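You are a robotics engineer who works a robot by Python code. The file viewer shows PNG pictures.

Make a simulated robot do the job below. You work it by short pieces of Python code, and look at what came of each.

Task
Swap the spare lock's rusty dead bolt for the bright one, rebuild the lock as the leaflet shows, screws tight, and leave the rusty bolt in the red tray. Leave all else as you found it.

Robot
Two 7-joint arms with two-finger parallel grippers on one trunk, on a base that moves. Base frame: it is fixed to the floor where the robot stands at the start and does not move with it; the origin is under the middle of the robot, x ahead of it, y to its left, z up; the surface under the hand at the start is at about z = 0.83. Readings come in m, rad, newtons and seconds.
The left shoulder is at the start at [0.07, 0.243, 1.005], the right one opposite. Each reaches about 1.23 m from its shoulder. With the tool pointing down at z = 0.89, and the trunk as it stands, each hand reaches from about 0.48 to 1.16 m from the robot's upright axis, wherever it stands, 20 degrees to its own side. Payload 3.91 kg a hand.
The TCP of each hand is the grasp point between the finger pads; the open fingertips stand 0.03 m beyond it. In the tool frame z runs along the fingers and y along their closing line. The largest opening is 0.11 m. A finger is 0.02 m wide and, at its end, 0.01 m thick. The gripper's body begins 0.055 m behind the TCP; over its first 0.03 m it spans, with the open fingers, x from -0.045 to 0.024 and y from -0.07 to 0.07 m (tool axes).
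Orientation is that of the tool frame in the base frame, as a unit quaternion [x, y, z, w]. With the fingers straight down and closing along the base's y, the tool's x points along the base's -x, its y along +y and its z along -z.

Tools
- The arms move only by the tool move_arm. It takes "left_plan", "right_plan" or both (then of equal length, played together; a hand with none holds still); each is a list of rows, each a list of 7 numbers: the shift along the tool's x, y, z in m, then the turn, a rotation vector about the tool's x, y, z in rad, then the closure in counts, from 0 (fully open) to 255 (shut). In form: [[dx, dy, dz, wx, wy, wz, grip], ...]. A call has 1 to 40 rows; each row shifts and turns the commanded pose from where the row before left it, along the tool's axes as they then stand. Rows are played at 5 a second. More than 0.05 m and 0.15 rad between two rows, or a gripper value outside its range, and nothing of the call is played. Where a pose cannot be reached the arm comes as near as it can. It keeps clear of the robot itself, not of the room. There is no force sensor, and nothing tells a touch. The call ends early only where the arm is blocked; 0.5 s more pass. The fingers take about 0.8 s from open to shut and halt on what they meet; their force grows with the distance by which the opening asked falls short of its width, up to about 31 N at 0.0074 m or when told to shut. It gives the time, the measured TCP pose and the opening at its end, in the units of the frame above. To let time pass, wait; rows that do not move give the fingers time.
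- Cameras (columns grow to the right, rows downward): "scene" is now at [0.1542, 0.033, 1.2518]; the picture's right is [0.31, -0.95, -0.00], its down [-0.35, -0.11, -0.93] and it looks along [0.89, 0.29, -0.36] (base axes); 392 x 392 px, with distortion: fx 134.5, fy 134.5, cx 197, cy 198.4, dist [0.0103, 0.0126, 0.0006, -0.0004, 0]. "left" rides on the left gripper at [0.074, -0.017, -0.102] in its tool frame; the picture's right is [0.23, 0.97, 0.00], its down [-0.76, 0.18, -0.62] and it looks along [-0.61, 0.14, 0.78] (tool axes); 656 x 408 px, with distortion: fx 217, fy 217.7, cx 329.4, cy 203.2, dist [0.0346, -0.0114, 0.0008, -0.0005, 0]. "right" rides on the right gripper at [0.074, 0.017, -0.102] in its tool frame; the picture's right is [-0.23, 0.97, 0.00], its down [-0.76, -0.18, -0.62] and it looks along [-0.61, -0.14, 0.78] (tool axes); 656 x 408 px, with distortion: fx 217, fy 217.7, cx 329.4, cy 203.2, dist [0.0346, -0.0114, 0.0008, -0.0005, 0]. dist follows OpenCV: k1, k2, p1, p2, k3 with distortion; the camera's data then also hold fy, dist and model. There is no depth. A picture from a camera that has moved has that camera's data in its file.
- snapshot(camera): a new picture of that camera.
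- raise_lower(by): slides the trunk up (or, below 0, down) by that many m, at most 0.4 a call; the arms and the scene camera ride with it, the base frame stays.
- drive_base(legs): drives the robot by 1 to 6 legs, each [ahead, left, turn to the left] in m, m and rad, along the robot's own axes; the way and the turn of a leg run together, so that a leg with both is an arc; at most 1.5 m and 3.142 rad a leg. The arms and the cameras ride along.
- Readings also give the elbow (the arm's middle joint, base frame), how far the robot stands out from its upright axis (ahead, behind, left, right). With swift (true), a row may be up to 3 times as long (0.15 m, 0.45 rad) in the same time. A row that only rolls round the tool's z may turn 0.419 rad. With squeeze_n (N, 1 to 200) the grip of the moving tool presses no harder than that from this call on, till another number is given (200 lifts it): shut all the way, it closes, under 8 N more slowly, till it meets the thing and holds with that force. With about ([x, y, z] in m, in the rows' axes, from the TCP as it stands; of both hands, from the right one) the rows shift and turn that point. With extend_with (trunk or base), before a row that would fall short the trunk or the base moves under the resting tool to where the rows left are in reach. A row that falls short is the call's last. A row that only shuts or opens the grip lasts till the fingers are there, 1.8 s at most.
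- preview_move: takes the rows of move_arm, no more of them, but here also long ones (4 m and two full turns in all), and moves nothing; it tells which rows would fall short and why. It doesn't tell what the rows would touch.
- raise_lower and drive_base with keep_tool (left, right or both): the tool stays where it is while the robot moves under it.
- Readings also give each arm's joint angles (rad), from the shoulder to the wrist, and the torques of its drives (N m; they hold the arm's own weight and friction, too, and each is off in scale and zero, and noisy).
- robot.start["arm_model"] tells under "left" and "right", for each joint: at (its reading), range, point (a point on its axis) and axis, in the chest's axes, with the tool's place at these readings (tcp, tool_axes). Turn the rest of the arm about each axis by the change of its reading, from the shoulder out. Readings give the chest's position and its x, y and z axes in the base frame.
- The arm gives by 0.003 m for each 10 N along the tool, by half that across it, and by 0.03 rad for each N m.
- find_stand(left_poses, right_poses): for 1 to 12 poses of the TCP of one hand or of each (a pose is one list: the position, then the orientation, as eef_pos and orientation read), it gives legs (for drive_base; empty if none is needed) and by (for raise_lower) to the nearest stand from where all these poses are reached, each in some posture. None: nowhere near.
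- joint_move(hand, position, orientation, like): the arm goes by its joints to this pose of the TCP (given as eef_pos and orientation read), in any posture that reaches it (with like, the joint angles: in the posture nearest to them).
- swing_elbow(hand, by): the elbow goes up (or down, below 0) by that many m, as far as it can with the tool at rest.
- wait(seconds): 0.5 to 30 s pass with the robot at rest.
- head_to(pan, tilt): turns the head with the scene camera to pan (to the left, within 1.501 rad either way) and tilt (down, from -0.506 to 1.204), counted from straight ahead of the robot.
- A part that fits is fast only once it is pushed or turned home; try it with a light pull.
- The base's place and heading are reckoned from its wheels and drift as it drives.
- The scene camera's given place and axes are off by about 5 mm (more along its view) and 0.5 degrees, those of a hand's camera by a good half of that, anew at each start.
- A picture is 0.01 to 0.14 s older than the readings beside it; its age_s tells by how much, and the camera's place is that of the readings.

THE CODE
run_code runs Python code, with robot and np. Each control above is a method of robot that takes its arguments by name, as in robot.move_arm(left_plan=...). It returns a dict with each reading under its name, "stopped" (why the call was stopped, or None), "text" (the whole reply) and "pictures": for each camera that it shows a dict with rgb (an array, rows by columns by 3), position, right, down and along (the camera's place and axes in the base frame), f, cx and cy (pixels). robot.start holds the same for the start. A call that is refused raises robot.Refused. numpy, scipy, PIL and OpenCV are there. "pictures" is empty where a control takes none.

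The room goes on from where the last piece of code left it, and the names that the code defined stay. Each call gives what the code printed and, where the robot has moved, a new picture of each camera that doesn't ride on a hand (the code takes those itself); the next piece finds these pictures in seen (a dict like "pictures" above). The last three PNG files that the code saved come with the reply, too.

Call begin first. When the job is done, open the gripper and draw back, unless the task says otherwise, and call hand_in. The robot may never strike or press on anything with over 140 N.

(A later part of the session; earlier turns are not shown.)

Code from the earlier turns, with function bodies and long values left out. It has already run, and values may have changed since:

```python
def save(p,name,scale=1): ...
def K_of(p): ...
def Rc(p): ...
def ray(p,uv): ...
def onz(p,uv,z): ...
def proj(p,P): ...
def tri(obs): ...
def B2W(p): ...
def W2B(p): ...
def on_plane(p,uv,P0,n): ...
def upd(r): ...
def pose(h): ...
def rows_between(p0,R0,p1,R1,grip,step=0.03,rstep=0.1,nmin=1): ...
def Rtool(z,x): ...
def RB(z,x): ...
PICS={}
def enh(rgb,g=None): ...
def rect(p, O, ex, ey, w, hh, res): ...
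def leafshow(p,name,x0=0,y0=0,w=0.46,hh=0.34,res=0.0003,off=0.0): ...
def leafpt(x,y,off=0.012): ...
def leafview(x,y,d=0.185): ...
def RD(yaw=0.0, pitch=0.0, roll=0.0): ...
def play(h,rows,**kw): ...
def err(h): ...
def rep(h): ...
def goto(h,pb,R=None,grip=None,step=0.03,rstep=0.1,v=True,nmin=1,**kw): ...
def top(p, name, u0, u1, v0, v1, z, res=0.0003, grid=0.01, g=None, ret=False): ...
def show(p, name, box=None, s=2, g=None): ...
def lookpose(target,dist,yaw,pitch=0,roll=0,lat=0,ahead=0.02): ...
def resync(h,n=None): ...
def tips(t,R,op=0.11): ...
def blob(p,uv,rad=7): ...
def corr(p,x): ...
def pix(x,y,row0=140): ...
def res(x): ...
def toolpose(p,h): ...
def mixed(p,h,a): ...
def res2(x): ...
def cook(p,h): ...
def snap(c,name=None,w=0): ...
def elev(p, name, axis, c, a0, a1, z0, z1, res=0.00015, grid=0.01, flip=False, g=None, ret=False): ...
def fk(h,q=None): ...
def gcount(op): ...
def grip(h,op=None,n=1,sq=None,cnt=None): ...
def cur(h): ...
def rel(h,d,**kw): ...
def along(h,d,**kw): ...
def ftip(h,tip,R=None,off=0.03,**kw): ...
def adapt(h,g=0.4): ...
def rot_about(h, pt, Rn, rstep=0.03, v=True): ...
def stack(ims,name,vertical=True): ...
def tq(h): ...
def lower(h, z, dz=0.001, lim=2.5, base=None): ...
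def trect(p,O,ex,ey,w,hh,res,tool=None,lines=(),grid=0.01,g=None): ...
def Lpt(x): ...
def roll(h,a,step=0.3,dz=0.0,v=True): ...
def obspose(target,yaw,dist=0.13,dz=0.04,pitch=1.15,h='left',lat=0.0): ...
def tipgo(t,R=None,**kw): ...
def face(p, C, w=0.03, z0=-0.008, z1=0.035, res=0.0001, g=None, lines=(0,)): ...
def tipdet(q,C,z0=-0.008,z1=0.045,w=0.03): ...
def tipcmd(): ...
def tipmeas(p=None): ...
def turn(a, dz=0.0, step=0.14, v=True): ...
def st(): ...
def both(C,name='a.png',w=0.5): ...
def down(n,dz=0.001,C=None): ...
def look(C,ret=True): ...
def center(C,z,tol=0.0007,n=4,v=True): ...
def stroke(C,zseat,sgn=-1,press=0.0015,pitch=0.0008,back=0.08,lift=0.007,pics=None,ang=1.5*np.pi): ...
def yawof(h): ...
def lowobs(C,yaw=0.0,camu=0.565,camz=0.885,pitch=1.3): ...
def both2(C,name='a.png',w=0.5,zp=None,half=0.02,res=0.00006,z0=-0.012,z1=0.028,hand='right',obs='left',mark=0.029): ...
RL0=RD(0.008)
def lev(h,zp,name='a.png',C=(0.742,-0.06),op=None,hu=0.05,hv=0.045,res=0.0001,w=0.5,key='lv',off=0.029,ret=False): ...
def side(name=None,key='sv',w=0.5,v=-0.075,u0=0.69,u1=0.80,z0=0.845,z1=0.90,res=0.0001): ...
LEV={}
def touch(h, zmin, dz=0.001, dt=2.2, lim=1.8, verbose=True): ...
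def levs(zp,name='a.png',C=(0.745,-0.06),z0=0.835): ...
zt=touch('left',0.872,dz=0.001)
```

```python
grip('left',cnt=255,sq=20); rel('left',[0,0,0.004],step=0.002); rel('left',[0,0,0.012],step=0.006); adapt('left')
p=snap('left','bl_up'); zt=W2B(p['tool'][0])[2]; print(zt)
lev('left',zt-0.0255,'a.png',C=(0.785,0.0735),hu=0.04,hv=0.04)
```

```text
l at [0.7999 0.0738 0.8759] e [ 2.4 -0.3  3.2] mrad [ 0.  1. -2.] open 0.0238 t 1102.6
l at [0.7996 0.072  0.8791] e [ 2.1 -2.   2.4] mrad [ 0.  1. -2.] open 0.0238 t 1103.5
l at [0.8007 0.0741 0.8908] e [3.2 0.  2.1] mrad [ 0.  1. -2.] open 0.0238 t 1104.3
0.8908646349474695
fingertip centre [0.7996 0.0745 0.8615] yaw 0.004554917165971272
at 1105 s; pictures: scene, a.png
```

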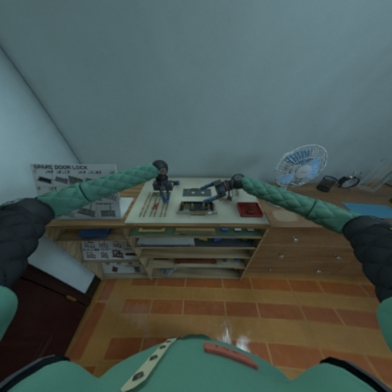

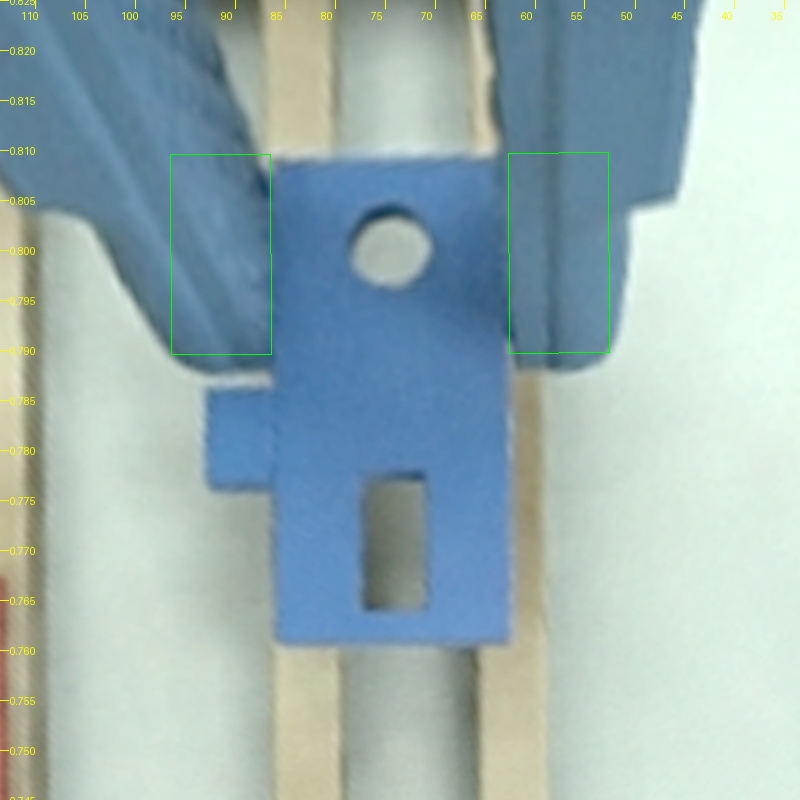

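```python
goto('left',[0.799,0.0735,0.935],RL0); goto('left',[0.7597,-0.0612,0.935],RL0,step=0.02); goto('left',[0.7597,-0.0612,0.903],RL0,step=0.01); adapt('left'); goto('left',[0.7597,-0.0612,0.897],RL0,step=0.003); 
zt=W2B(pose('left')[0])[2]
levs(zt-0.0255,'a.png')
```

```text
l at [0.8004 0.072  0.9346] e [ 1.4 -1.5 -0.4] mrad [ 1.  4. -3.] open 0.0238 t 1105.8
l at [ 0.7609 -0.0609  0.9382] e [1.2 0.3 3.2] mrad [ 2.  2. -3.] open 0.0238 t 1108.5
l at [ 0.7607 -0.0608  0.9053] e [1.  0.4 2.3] mrad [ 2.  2. -3.] open 0.0238 t 1109.8
l at [ 0.7611 -0.061   0.8968] e [ 1.4  0.2 -0.2] mrad [ 2.  2. -3.] open 0.0238 t 1110.9
fingertip centre [ 0.7607 -0.0614  0.8677] yaw 0.003275355972700394
at 1111 s; pictures: scene, a.png
```

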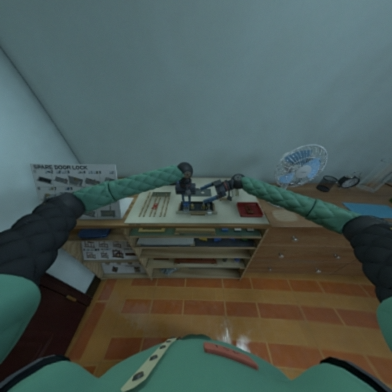

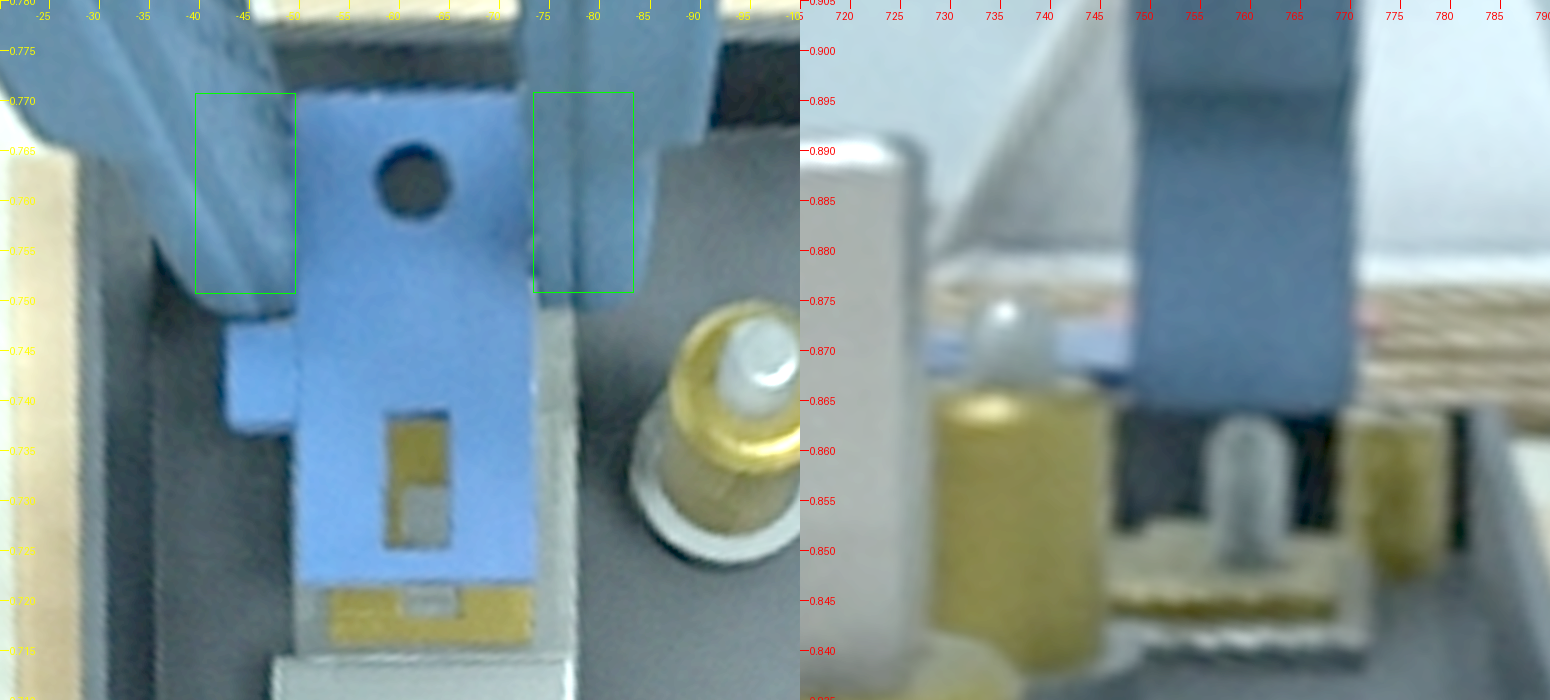

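```python
rel('left',[-0.0012,0.0002,-0.005],step=0.003)
zt=W2B(pose('left')[0])[2]
levs(zt-0.0255,'a.png')
```

```text
l at [ 0.7597 -0.0619  0.8929] e [ 1.2 -0.9  0.9] mrad [ 2.  2. -3.] open 0.0238 t 1112.2
fingertip centre [ 0.7592 -0.0613  0.864 ] yaw 0.004609422400588315
at 1113 s; pictures: scene, a.png
```

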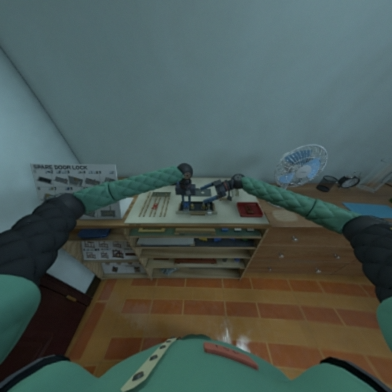

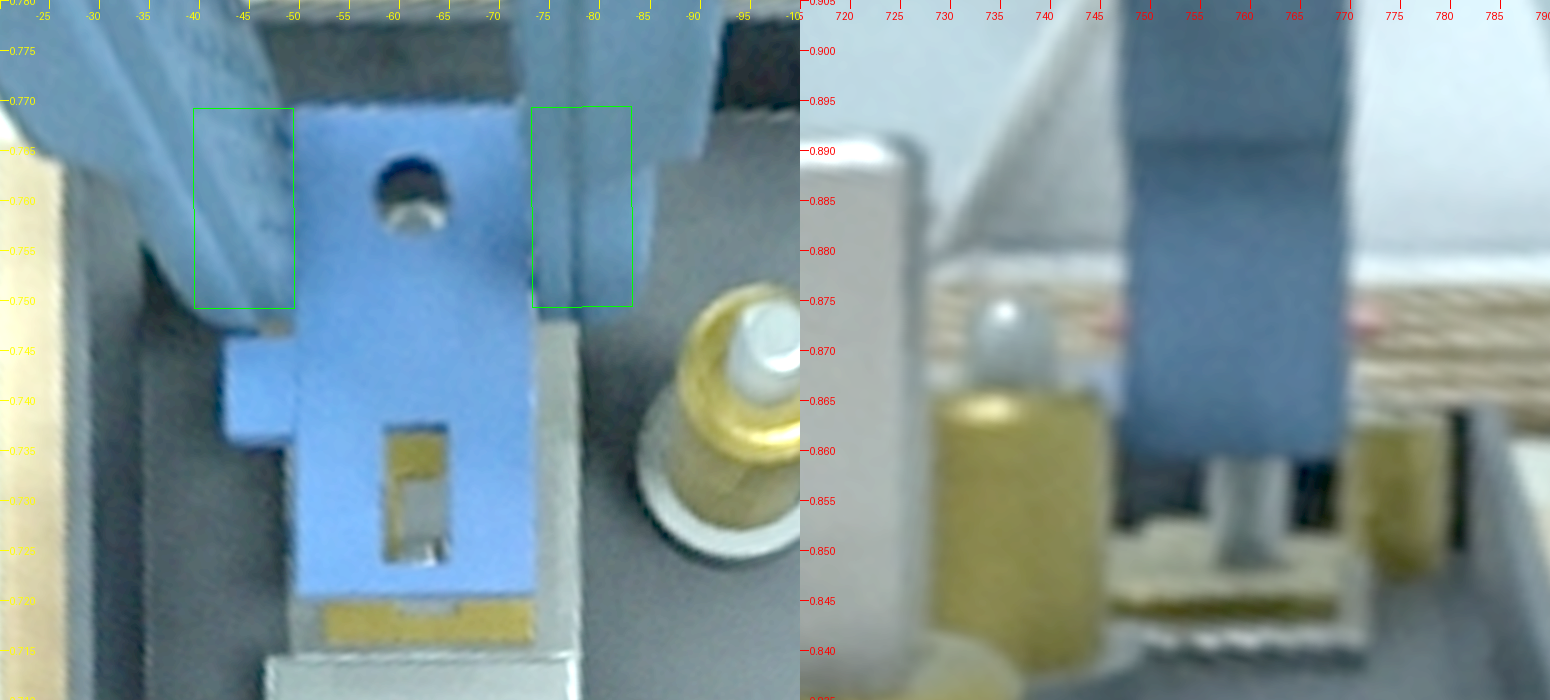

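```python
zt=touch('left',0.886,dz=0.001); print(zt)
zt=W2B(pose('left')[0])[2]
levs(zt-0.0255,'a.png')
```

```text
cmd 0.8910 meas 0.8913  dT 1.0 -0.5 de -0.8
  cmd 0.8900 meas 0.8914  dT 1.0 -0.2 de 0.3
  cmd 0.8890 meas 0.8905  dT 1.4 0.9 de 0.8
  cmd 0.8880 meas 0.8875  dT -0.4 -0.5 de -1.4
  cmd 0.8870 meas 0.8878  dT -1.0 0.5 de -0.3
  cmd 0.8860 meas 0.8861  dT 0.2 -0.4 de -0.7
None
fingertip centre [ 0.7581 -0.0625  0.8566] yaw 0.009240342793128525
at 1117 s; pictures: scene, a.png
```

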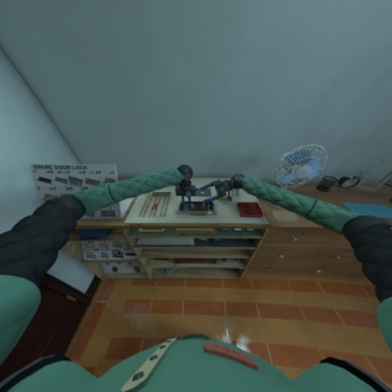

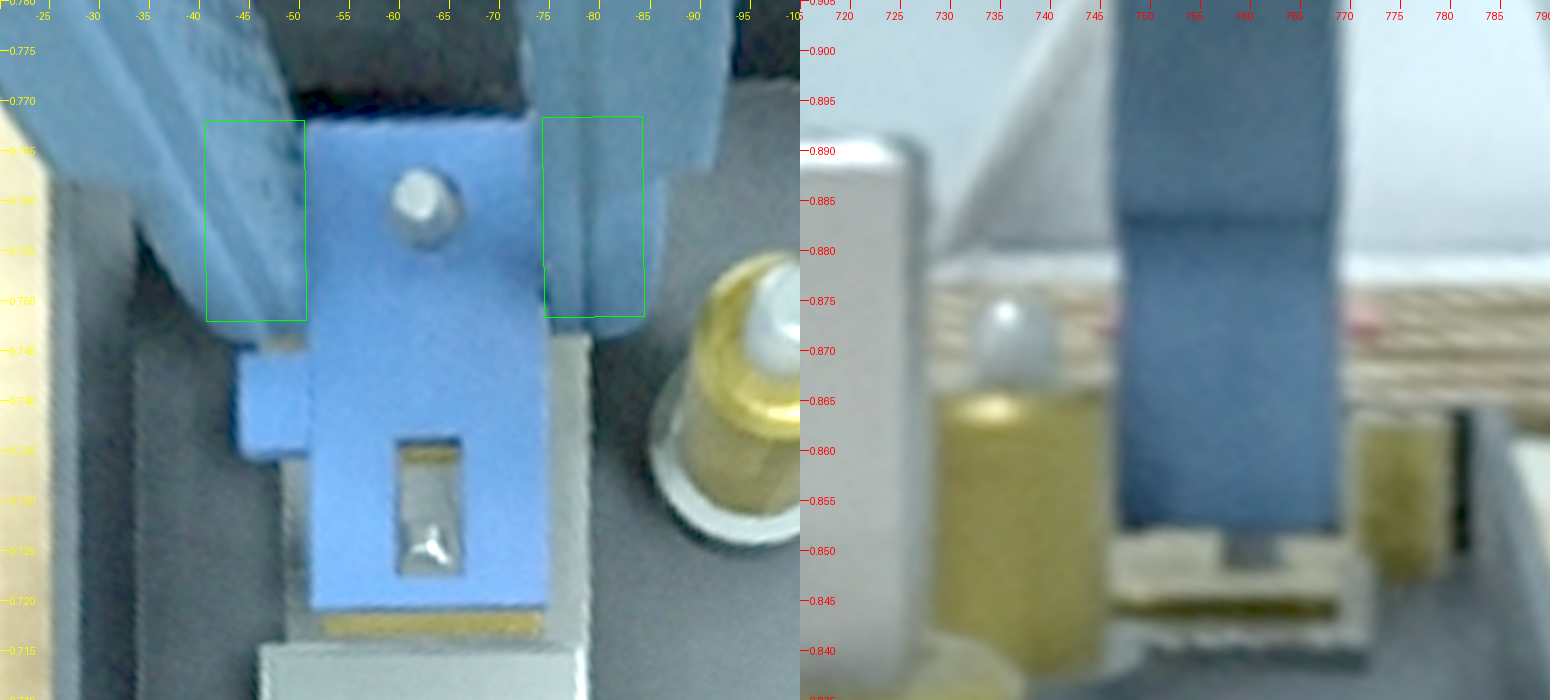

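```python
rel('left',[0.0005,0.0007,0],v=False)
zt=touch('left',0.8755,dz=0.001); print(zt)
zt=W2B(pose('left')[0])[2]
levs(zt-0.0255,'a.png')
```

```text
cmd 0.8850 meas 0.8863  dT -0.2 -1.2 de 0.9
  cmd 0.8840 meas 0.8848  dT 1.0 -0.6 de 0.4
  cmd 0.8830 meas 0.8829  dT 0.3 0.3 de -0.9
  cmd 0.8820 meas 0.8830  dT 1.0 -0.1 de 0.2
  cmd 0.8810 meas 0.8819  dT -0.1 0.2 de 0.3
  cmd 0.8800 meas 0.8807  dT -0.3 0.1 de 0.0
  cmd 0.8790 meas 0.8799  dT -0.1 -0.1 de 0.2
  cmd 0.8780 meas 0.8795  dT -0.3 0.2 de 0.8
  cmd 0.8770 meas 0.8794  dT 0.0 -0.1 de 1.7
  cmd 0.8760 meas 0.8794  dT 3.3 1.3 de 2.6
  cmd 0.8755 meas 0.8794  dT 4.1 2.5 de 2.9
0.8771252083333333
fingertip centre [ 0.7594 -0.0611  0.8498] yaw 0.008795028283304033
at 1124 s; pictures: scene, a.png
```

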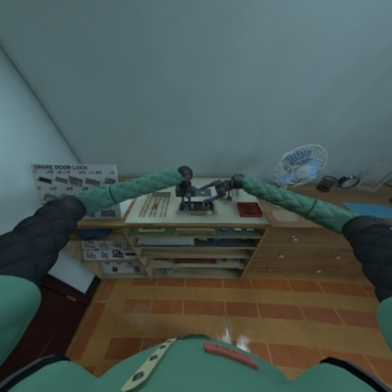

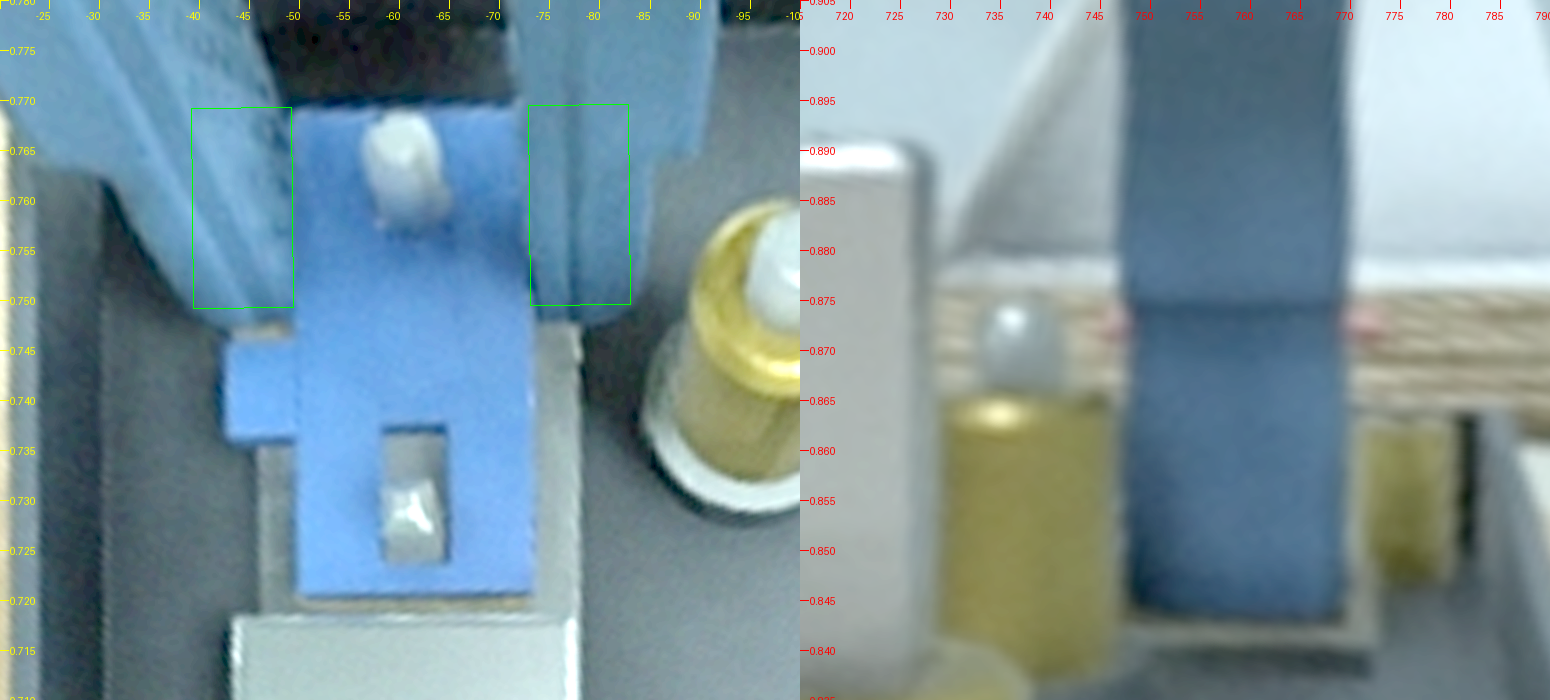

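```python
rel('left',[0,0,0.002]); grip('left',0.028); rel('left',[0,0,0.016],step=0.004); rel('left',[0,0,0.022]); adapt('left')
levs(0.853,'a.png')
goto('left',[0.759,-0.061,0.945],RL0); goto('left',[0.760,0.1325,0.945],RL0,grip=gcount(0.031)); goto('left',[0.760,0.1325,0.894],RL0); adapt('left'); goto('left',[0.760,0.1325,0.886],RL0,step=0.004)
lev('left',0.8505,'b.png',C=(0.748,0.1325),hu=0.04,hv=0.04)
```

```text
l at [ 0.7605 -0.0619  0.8794] e [ 1.5 -1.6  1.9] mrad [-1.  4.  1.] open 0.0237 t 1124.4
l at [ 0.7603 -0.0609  0.8776] e [ 1.3 -0.6  0.1] mrad [ 3. -5.  5.] open 0.0276 t 1125.2
l at [ 0.7605 -0.0604  0.894 ] e [ 1.5 -0.1  0.5] mrad [ 1. -6.  3.] open 0.0278 t 1126.3
l at [ 0.7587 -0.0585  0.9156] e [-0.3  1.8  0.1] mrad [ 1. -6.  5.] open 0.0278 t 1126.9
fingertip centre [ 0.7586 -0.0584  0.8862] yaw 0.009527087857280523
l at [ 0.7613 -0.0626  0.9482] e [ 2.3 -1.6  3.2] mrad [1. 6. 3.] open 0.0278 t 1128.2
l at [0.7586 0.1328 0.9469] e [-1.4  0.3  1.9] mrad [-1.  6.  3.] open 0.0305 t 1130.6
l at [0.7588 0.1319 0.894 ] e [-1.2 -0.6  0. ] mrad [1. 6. 3.] open 0.0305 t 1131.6
l at [0.7612 0.131  0.8855] e [ 1.2 -1.5 -0.5] mrad [-0.  0.  1.] open 0.0305 t 1132.6
fingertip centre [0.7606 0.131  0.8565] yaw 0.011603248264969742
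at 1133 s; pictures: scene, a.png, b.png
```

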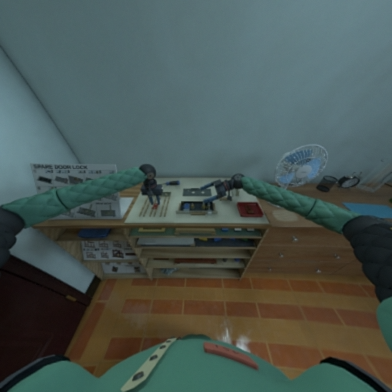

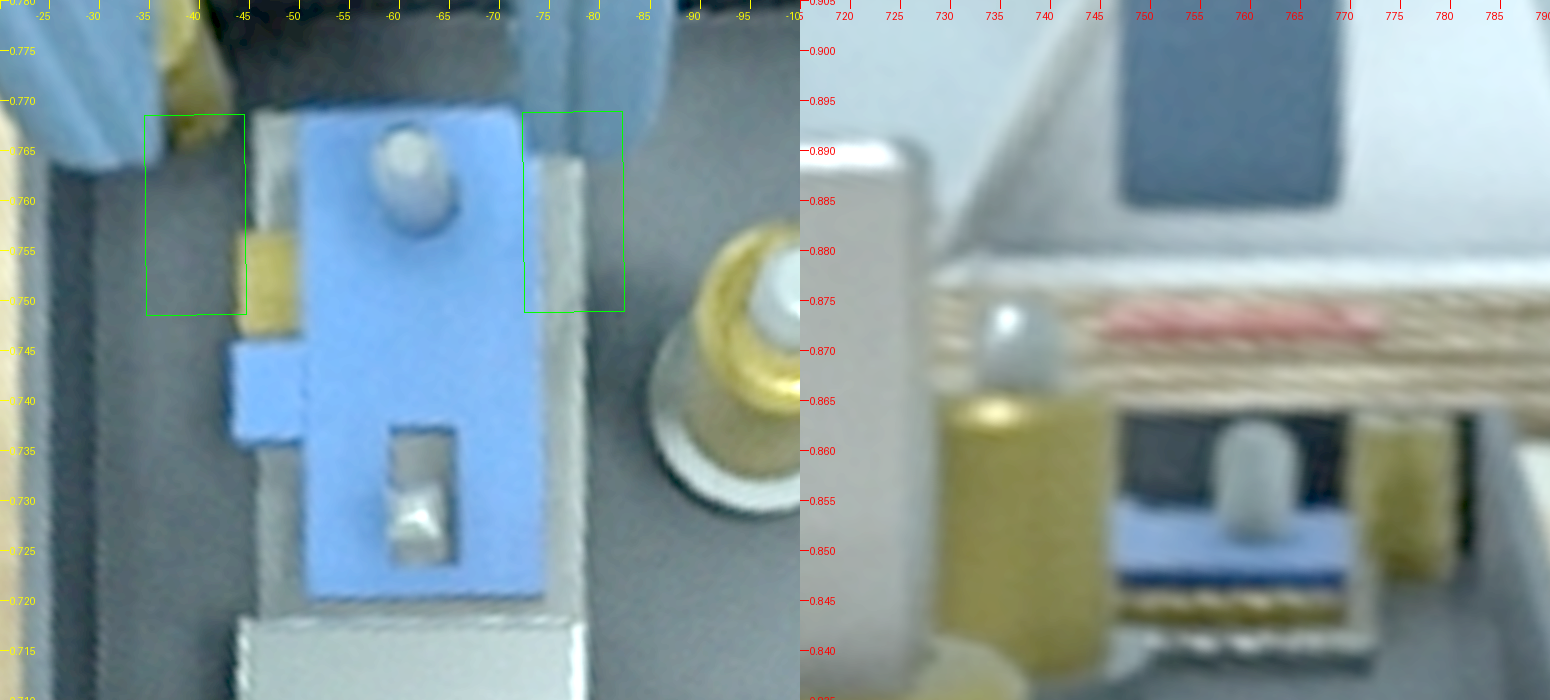

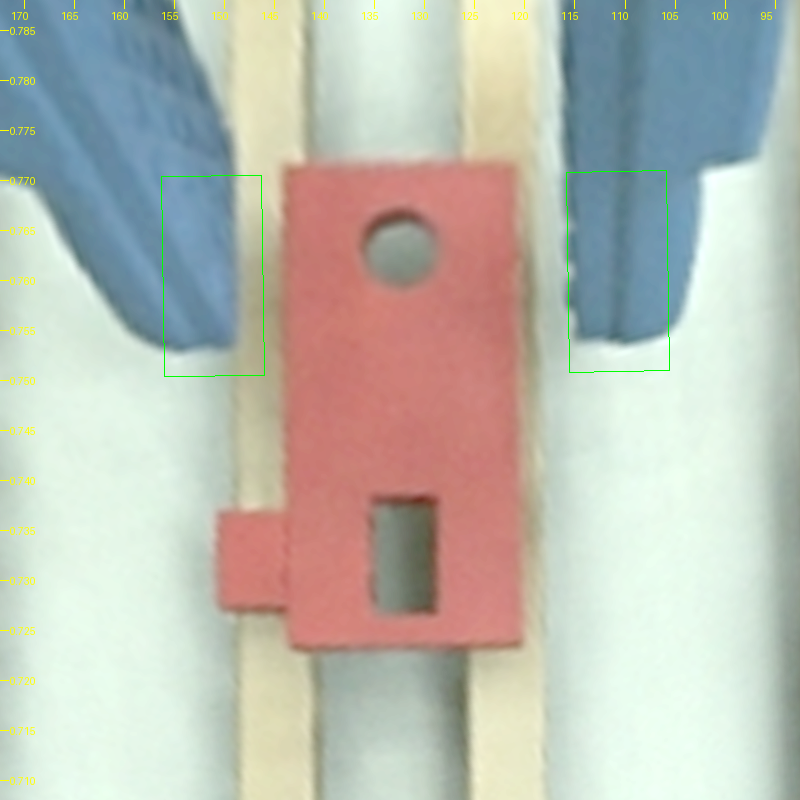

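```python
rel('left',[-0.001,0.0012,-0.005],step=0.003)
zt=touch('left',0.872,dz=0.001); print(zt)
lev('left',0.8505,'a.png',C=(0.748,0.1325),hu=0.04,hv=0.04)
```

```text
l at [0.7618 0.1314 0.882 ] e [ 2.8 -2.3  1. ] mrad [-0.  0.  1.] open 0.0305 t 1134.0
  cmd 0.8800 meas 0.8801  dT 0.8 0.3 de -0.9
  cmd 0.8790 meas 0.8786  dT 0.4 0.6 de -1.4
  cmd 0.8780 meas 0.8778  dT -0.3 -0.2 de -0.7
  cmd 0.8770 meas 0.8762  dT 0.4 0.2 de -1.0
  cmd 0.8760 meas 0.8753  dT 0.4 0.2 de -0.8
  cmd 0.8750 meas 0.8755  dT 3.3 2.0 de 0.6
0.8763064583333333
fingertip centre [0.7601 0.1322 0.8467] yaw 0.010283171564845036
at 1138 s; pictures: scene, a.png
```

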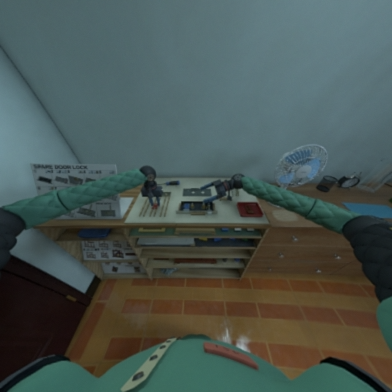

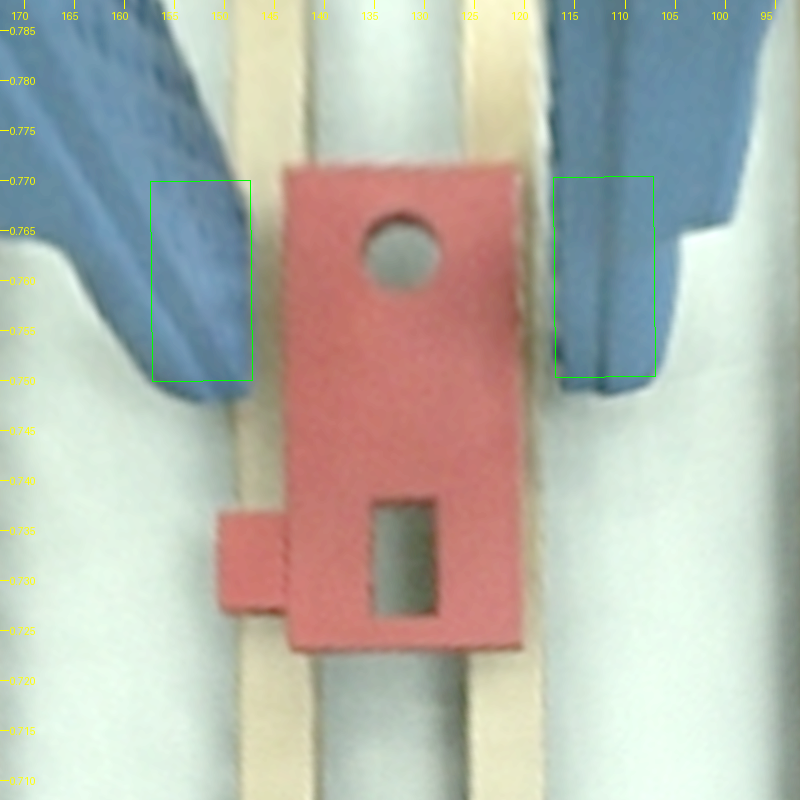

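```python
rel('left',[0,0,0.0014]); grip('left',cnt=255,sq=20); rel('left',[0,0,0.004],step=0.002); rel('left',[0,0,0.012],step=0.006); adapt('left')
p=snap('left','rd_up'); zt=W2B(p['tool'][0])[2]; print(zt)
lev('left',zt-0.0255,'a.png',C=(0.748,0.1325),hu=0.04,hv=0.04)
```

```text
l at [0.7607 0.1326 0.8755] e [ 1.7 -1.1 -0.9] mrad [ 2. -0.  1.] open 0.0308 t 1138.3
l at [0.7608 0.1326 0.8759] e [ 1.8 -1.1 -0.5] mrad [-0.  0.  1.] open 0.0237 t 1139.2
l at [0.76   0.1326 0.8809] e [ 1.  -1.1  0.5] mrad [-0.  0.  1.] open 0.0237 t 1140.3
l at [0.7613 0.1316 0.8947] e [ 2.3 -2.1  2.3] mrad [-2.  2.  3.] open 0.0237 t 1141.1
0.8934463764958933
fingertip centre [0.7608 0.1316 0.8645] yaw 0.011300313344333204
at 1142 s; pictures: scene, a.png
```

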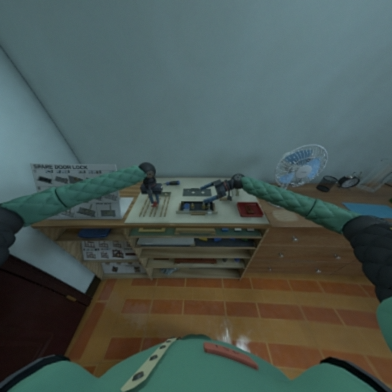

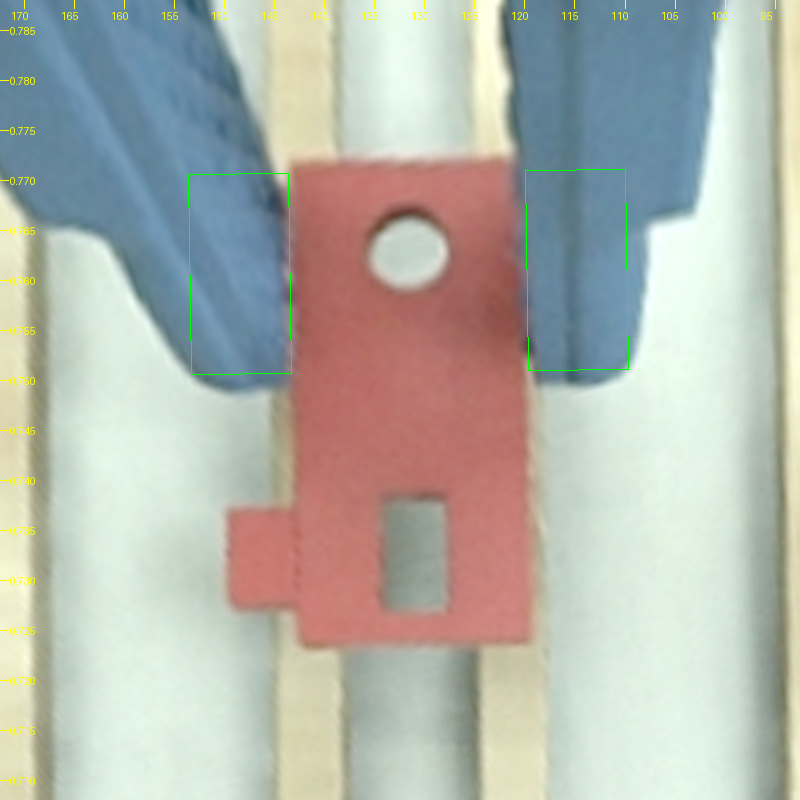

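```python
goto('left',[0.760,0.1325,0.935],RL0); goto('left',[0.7582,-0.0612,0.935],RL0,step=0.02); goto('left',[0.7582,-0.0612,0.903],RL0,step=0.01); adapt('left'); goto('left',[0.7578,-0.0612,0.8945],RL0,step=0.003); 
zt=W2B(pose('left')[0])[2]
levs(zt-0.0255,'a.png')
```

```text
l at [0.7594 0.1318 0.9334] e [-0.6 -0.7 -1.6] mrad [-2.  0.  3.] open 0.0237 t 1142.4
l at [ 0.7579 -0.063   0.9338] e [-0.3 -1.8 -1.2] mrad [ 0. -0.  3.] open 0.0237 t 1145.5
l at [ 0.7584 -0.062   0.9029] e [ 0.2 -0.8 -0.1] mrad [-2.  2.  3.] open 0.0237 t 1146.7
l at [ 0.7579 -0.0622  0.8952] e [ 0.1 -1.   0.7] mrad [-1. -4. -5.] open 0.0237 t 1147.8
fingertip centre [ 0.7579 -0.0619  0.8657] yaw 0.005758720559698101
at 1148 s; pictures: scene, a.png
```

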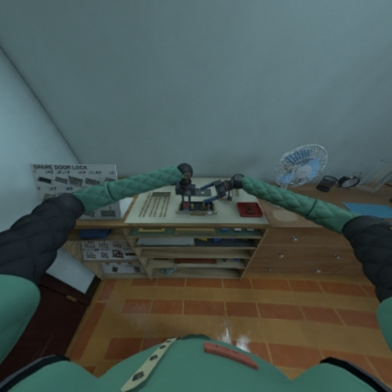

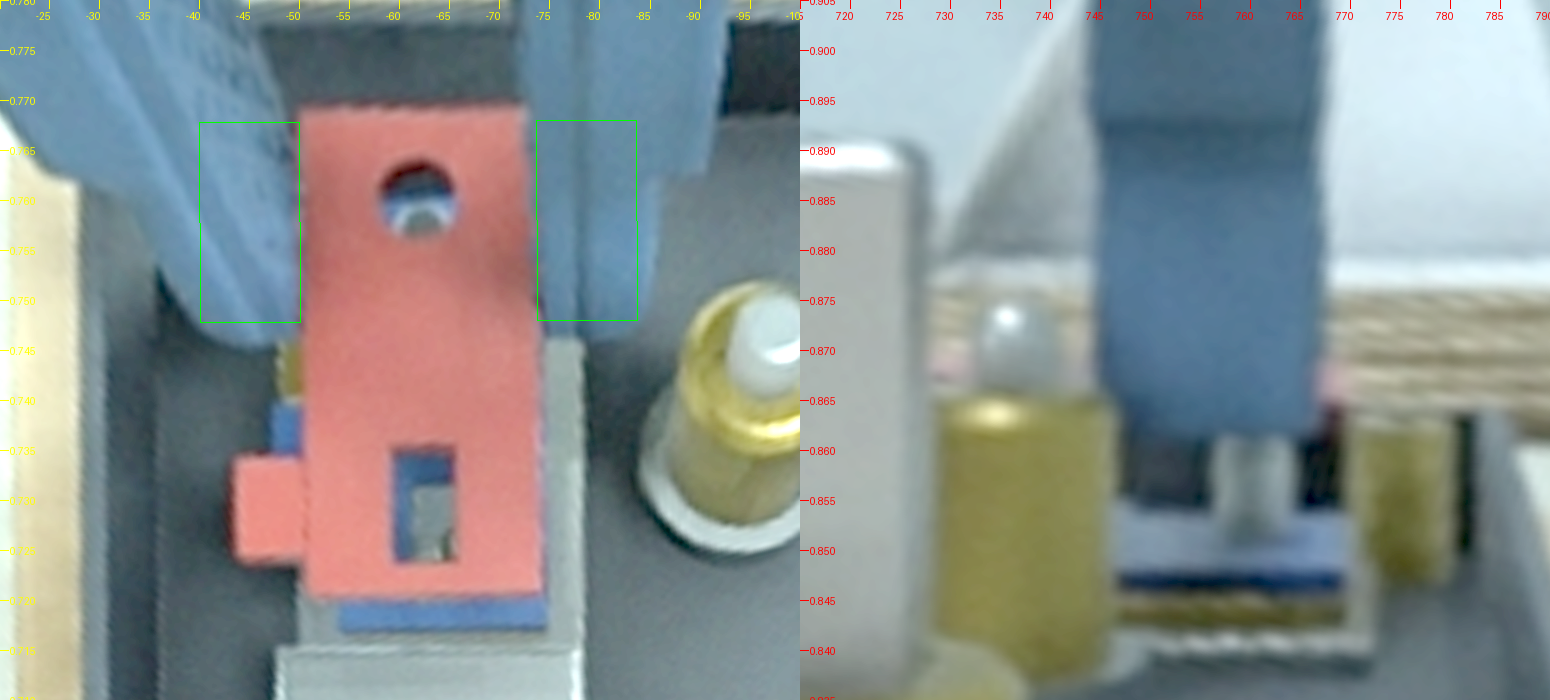

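```python
rel('left',[0.0004,0.0005,-0.001],v=False)
zt=touch('left',0.8865,dz=0.001); print(zt)
zt=W2B(pose('left')[0])[2]
levs(zt-0.0255,'a.png')
```

```text
cmd 0.8925 meas 0.8921  dT 0.7 0.5 de 0.3
  cmd 0.8915 meas 0.8922  dT 1.7 1.6 de 1.4
  cmd 0.8905 meas 0.8920  dT 0.8 1.5 de 2.0
  cmd 0.8895 meas 0.8885  dT -0.7 -0.7 de -0.9
  cmd 0.8885 meas 0.8885  dT -1.3 -1.0 de -0.3
  cmd 0.8875 meas 0.8886  dT -1.6 -0.4 de 1.1
  cmd 0.8865 meas 0.8873  dT -0.5 -0.0 de 0.8
None
fingertip centre [ 0.7573 -0.0616  0.8577] yaw 0.0028240650849205287
at 1153 s; pictures: scene, a.png
```

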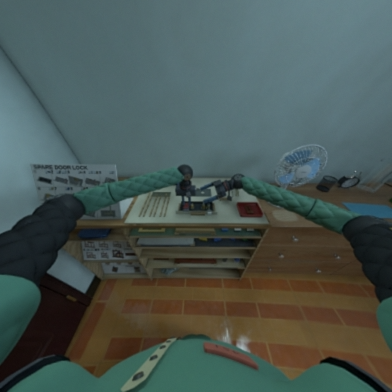

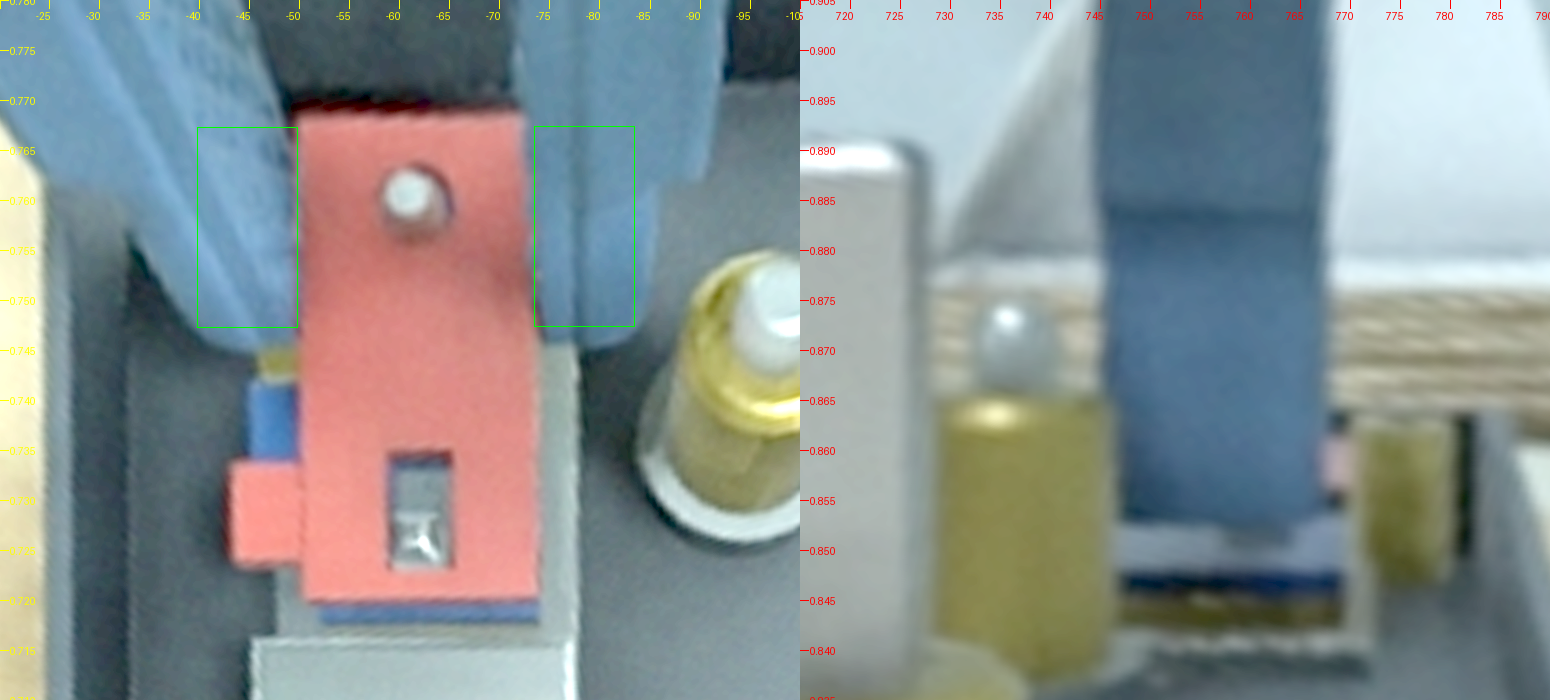

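```python
rel('left',[0.0004,0.0004,0],v=False)
zt=touch('left',0.8785,dz=0.001); print(zt)
zt=W2B(pose('left')[0])[2]
levs(zt-0.0255,'a.png')
```

```text
cmd 0.8855 meas 0.8860  dT 0.8 -0.3 de 0.2
  cmd 0.8845 meas 0.8835  dT 1.2 0.2 de -1.3
  cmd 0.8835 meas 0.8825  dT 0.3 0.3 de -1.4
  cmd 0.8825 meas 0.8816  dT 0.7 0.5 de -0.8
  cmd 0.8815 meas 0.8816  dT 1.4 1.4 de 0.4
  cmd 0.8805 meas 0.8816  dT 3.7 2.5 de 1.5
0.8820339583333333
fingertip centre [ 0.7583 -0.0617  0.8528] yaw 0.00478547510461806
at 1158 s; pictures: scene, a.png
```

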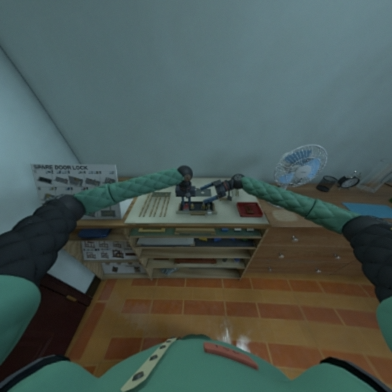

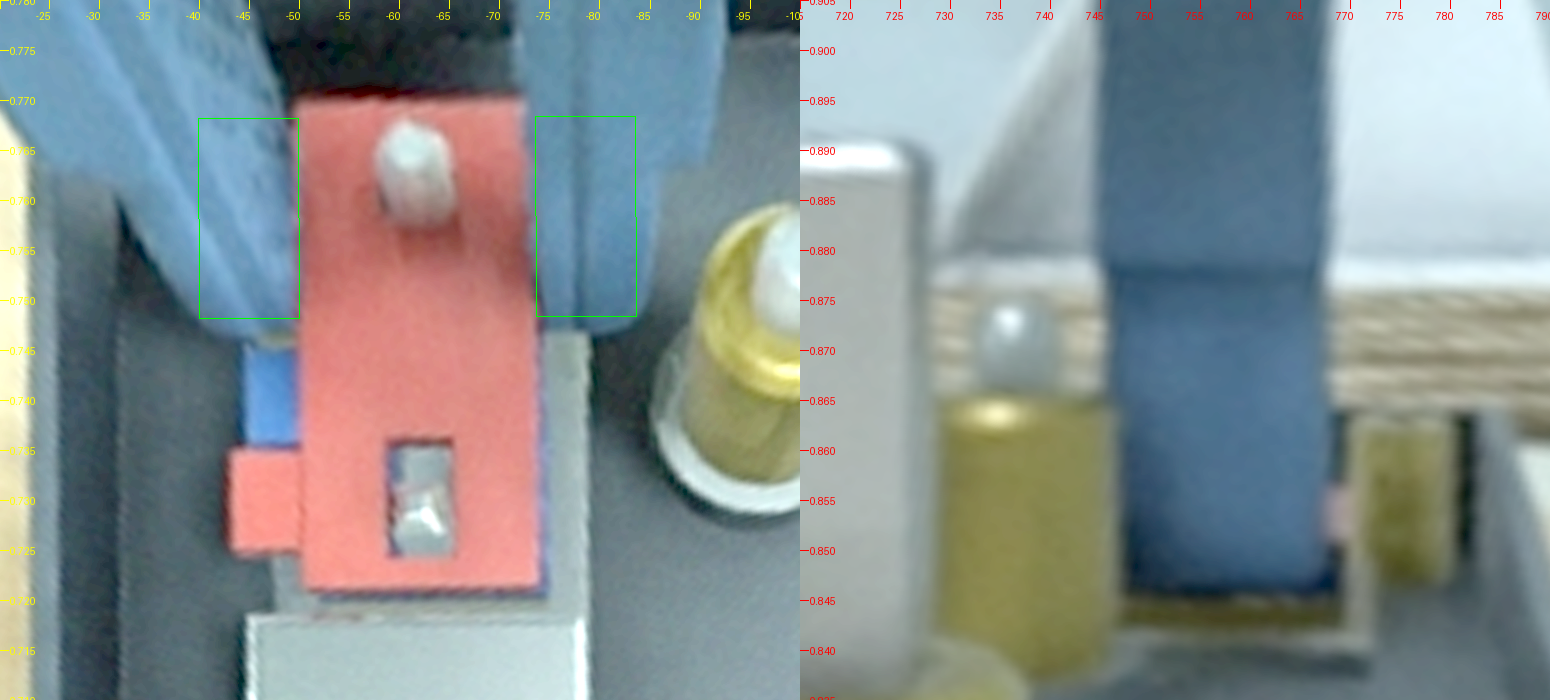

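```python
rel('left',[0,0,0.0017]); grip('left',0.028); rel('left',[0,0,0.016],step=0.004); rel('left',[0,0,0.022]); adapt('left')
levs(0.856,'a.png')
p0=PICS['open0']; print(p0['hand'],W2B(p0['tool'][0]),W2B(p0['tool'][1].apply([0,0,1])),W2B(p0['tool'][1].apply([1,0,0])))
for k in ('red',):
    s=LEV[k]; print(s['seat'] if not isinstance(s['seat'],dict) else 'd')
print(list(PICS.keys()))
```

```text
l at [ 0.7587 -0.0619  0.8816] e [ 0.1 -1.6 -0.6] mrad [ 0. -0. -3.] open 0.0237 t 1158.0
l at [ 0.7589 -0.0622  0.8811] e [ 0.3 -1.9 -1.1] mrad [ 3. -5. -3.] open 0.0278 t 1159.3
l at [ 0.7578 -0.0597  0.898 ] e [-0.8  0.6 -0.2] mrad [ 3. -5. -3.] open 0.0278 t 1160.7
l at [ 0.7576 -0.0611  0.917 ] e [-1.  -0.8 -3.2] mrad [ 3. -7. -3.] open 0.0278 t 1161.4
fingertip centre [ 0.7578 -0.061   0.8884] yaw 0.004908613676388388
left [ 0.7645 -0.1099  0.9596] [ 0.0046 -0.0004 -1.    ] [-1.     -0.0087 -0.0046]
[ 0.7558 -0.063   0.8818]
['leaf0', 'leaf1', 'leaf2', 'leaf3', 'leaf4', 'leaf5', 'leaf6', 'lock0', 'cL0', 'cL1', 'cL2', 'cL3', 'cL4', 'cL5', 'cL6', 'cL7', 'cL8', 'cL9', 'cL10', 'cL11', 'cL12', 'cL13', 'cL14', 'cL15', 'cL16', 'cL17', 'cR0', 'cR1', 'cR2', 'cR3', 'cR4', 'cR5', 'cR6', 'cR7', 'cR8', 'cR9', 'cR10', 'cR11', 'nb0', 'sd0', 't0', 'f0', 's0', 'h0', 'h0L', 'h1L', 'h2L', 'h2', 'h3', 'h4L', 'handle_rest', 'k0', 'k1', 'k1L', 'k2', 'knob_rest', 'p0', 'p1', 'p2', 'plate_rest', 'sc1', 'sc2', 'sd1', 'sd2', 'sd3', 'ho0', 'ho0L', 'ho1', 'ho2', 'ho3', 'ho4', 'ho5', 'ho6', 'ho7', 'ec0', 'ecR0', 'ec1', 'ecR1', 'ec2', 'ecR2', 'ec3', 'ecR3', 'oL', 'oR', 'hb0', 'hb0R', 'hb1', 'hb2', 'sd4', 'cover_on', 'cover_onL', 'cov1', 'cov2', 'cov3', 'cov3L', 'cover_rest', 'open0', 'lv0', 'lv1', 'lv', 'sv', 'touch_red', 'rusty0', 'tray1', 'nb1', 'bright0', 'y_in', 'bl_up', 'rd_up']
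at 1162 s; pictures: scene, a.png
```

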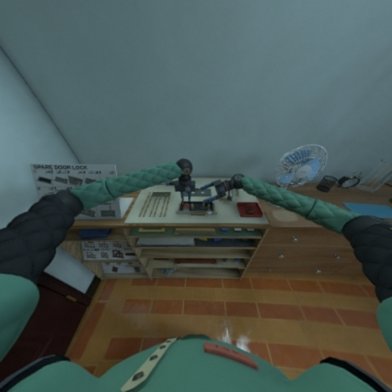

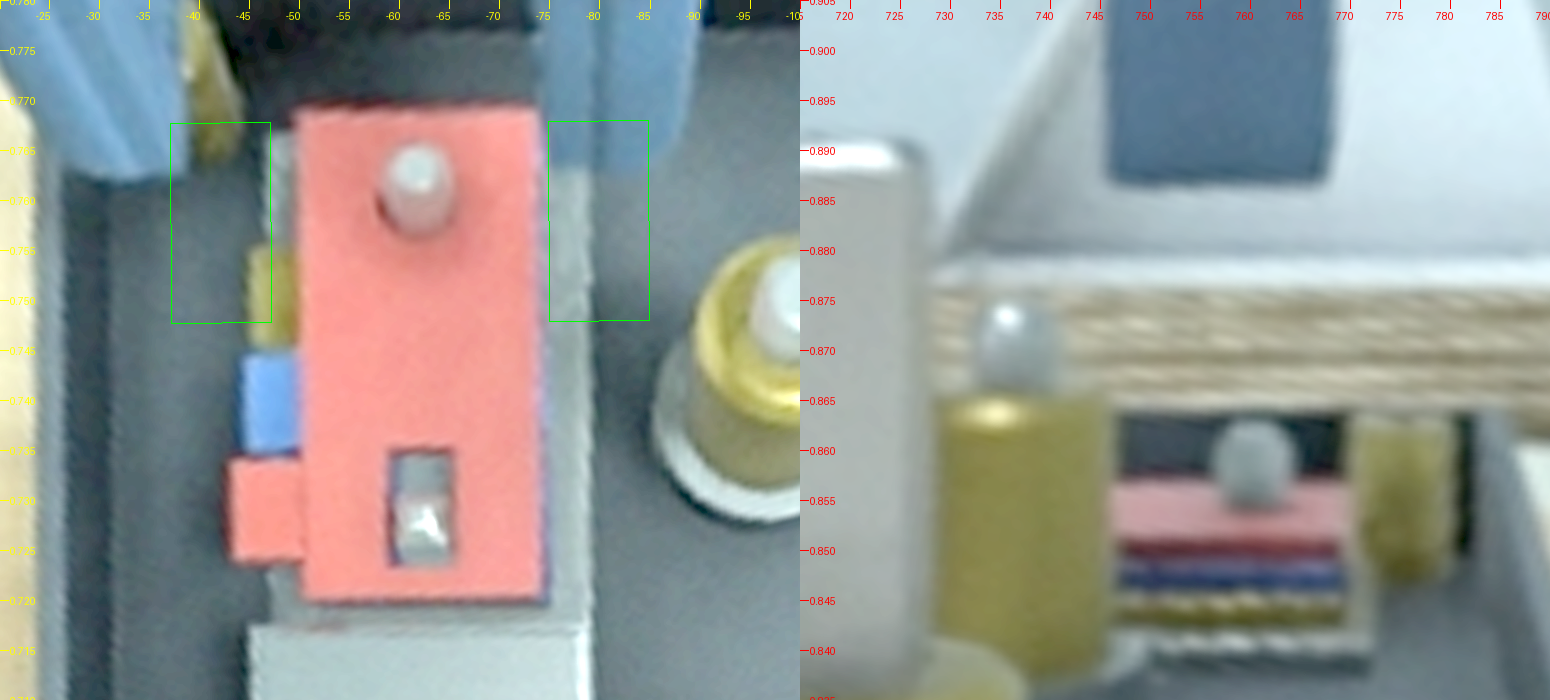

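```python
print(cur('right'))
rel('left',[0,0,0.04]); rel('right',[-0.02,-0.08,0.10])
goto('left',[0.7645,-0.1099,0.96],RL0); adapt('left'); goto('left',[0.7645,-0.1099,0.9596],RL0)
p=snap('left','open1',0.5)
a=top(PICS['open0'],None,0.68,0.80,-0.24,-0.01,0.855,0.0002,0.01,g=0.6,ret=True); b=top(p,None,0.68,0.80,-0.24,-0.01,0.855,0.0002,0.01,g=0.6,ret=True); stack([a,b],'a.png',True)
```

```text
[ 0.7738 -0.1827  0.934 ]
l at [ 0.7586 -0.0621  0.9583] e [ 0.4 -1.5 -0.6] mrad [ 2. -4. -2.] open 0.0278 t 1162.6
r at [ 0.7545 -0.2631  1.0369] e [ 0.7 -0.4  2.9] mrad [-1. -4.  0.] open 0.1098 t 1164.1
l at [ 0.7644 -0.1106  0.9599] e [-0.1 -0.7 -0.1] mrad [-2. -2. -3.] open 0.0278 t 1164.9
l at [ 0.7646 -0.1097  0.9613] e [0.1 0.2 1.7] mrad [-4. -1. -3.] open 0.0278 t 1165.5
at 1166 s; pictures: scene, a.png
```

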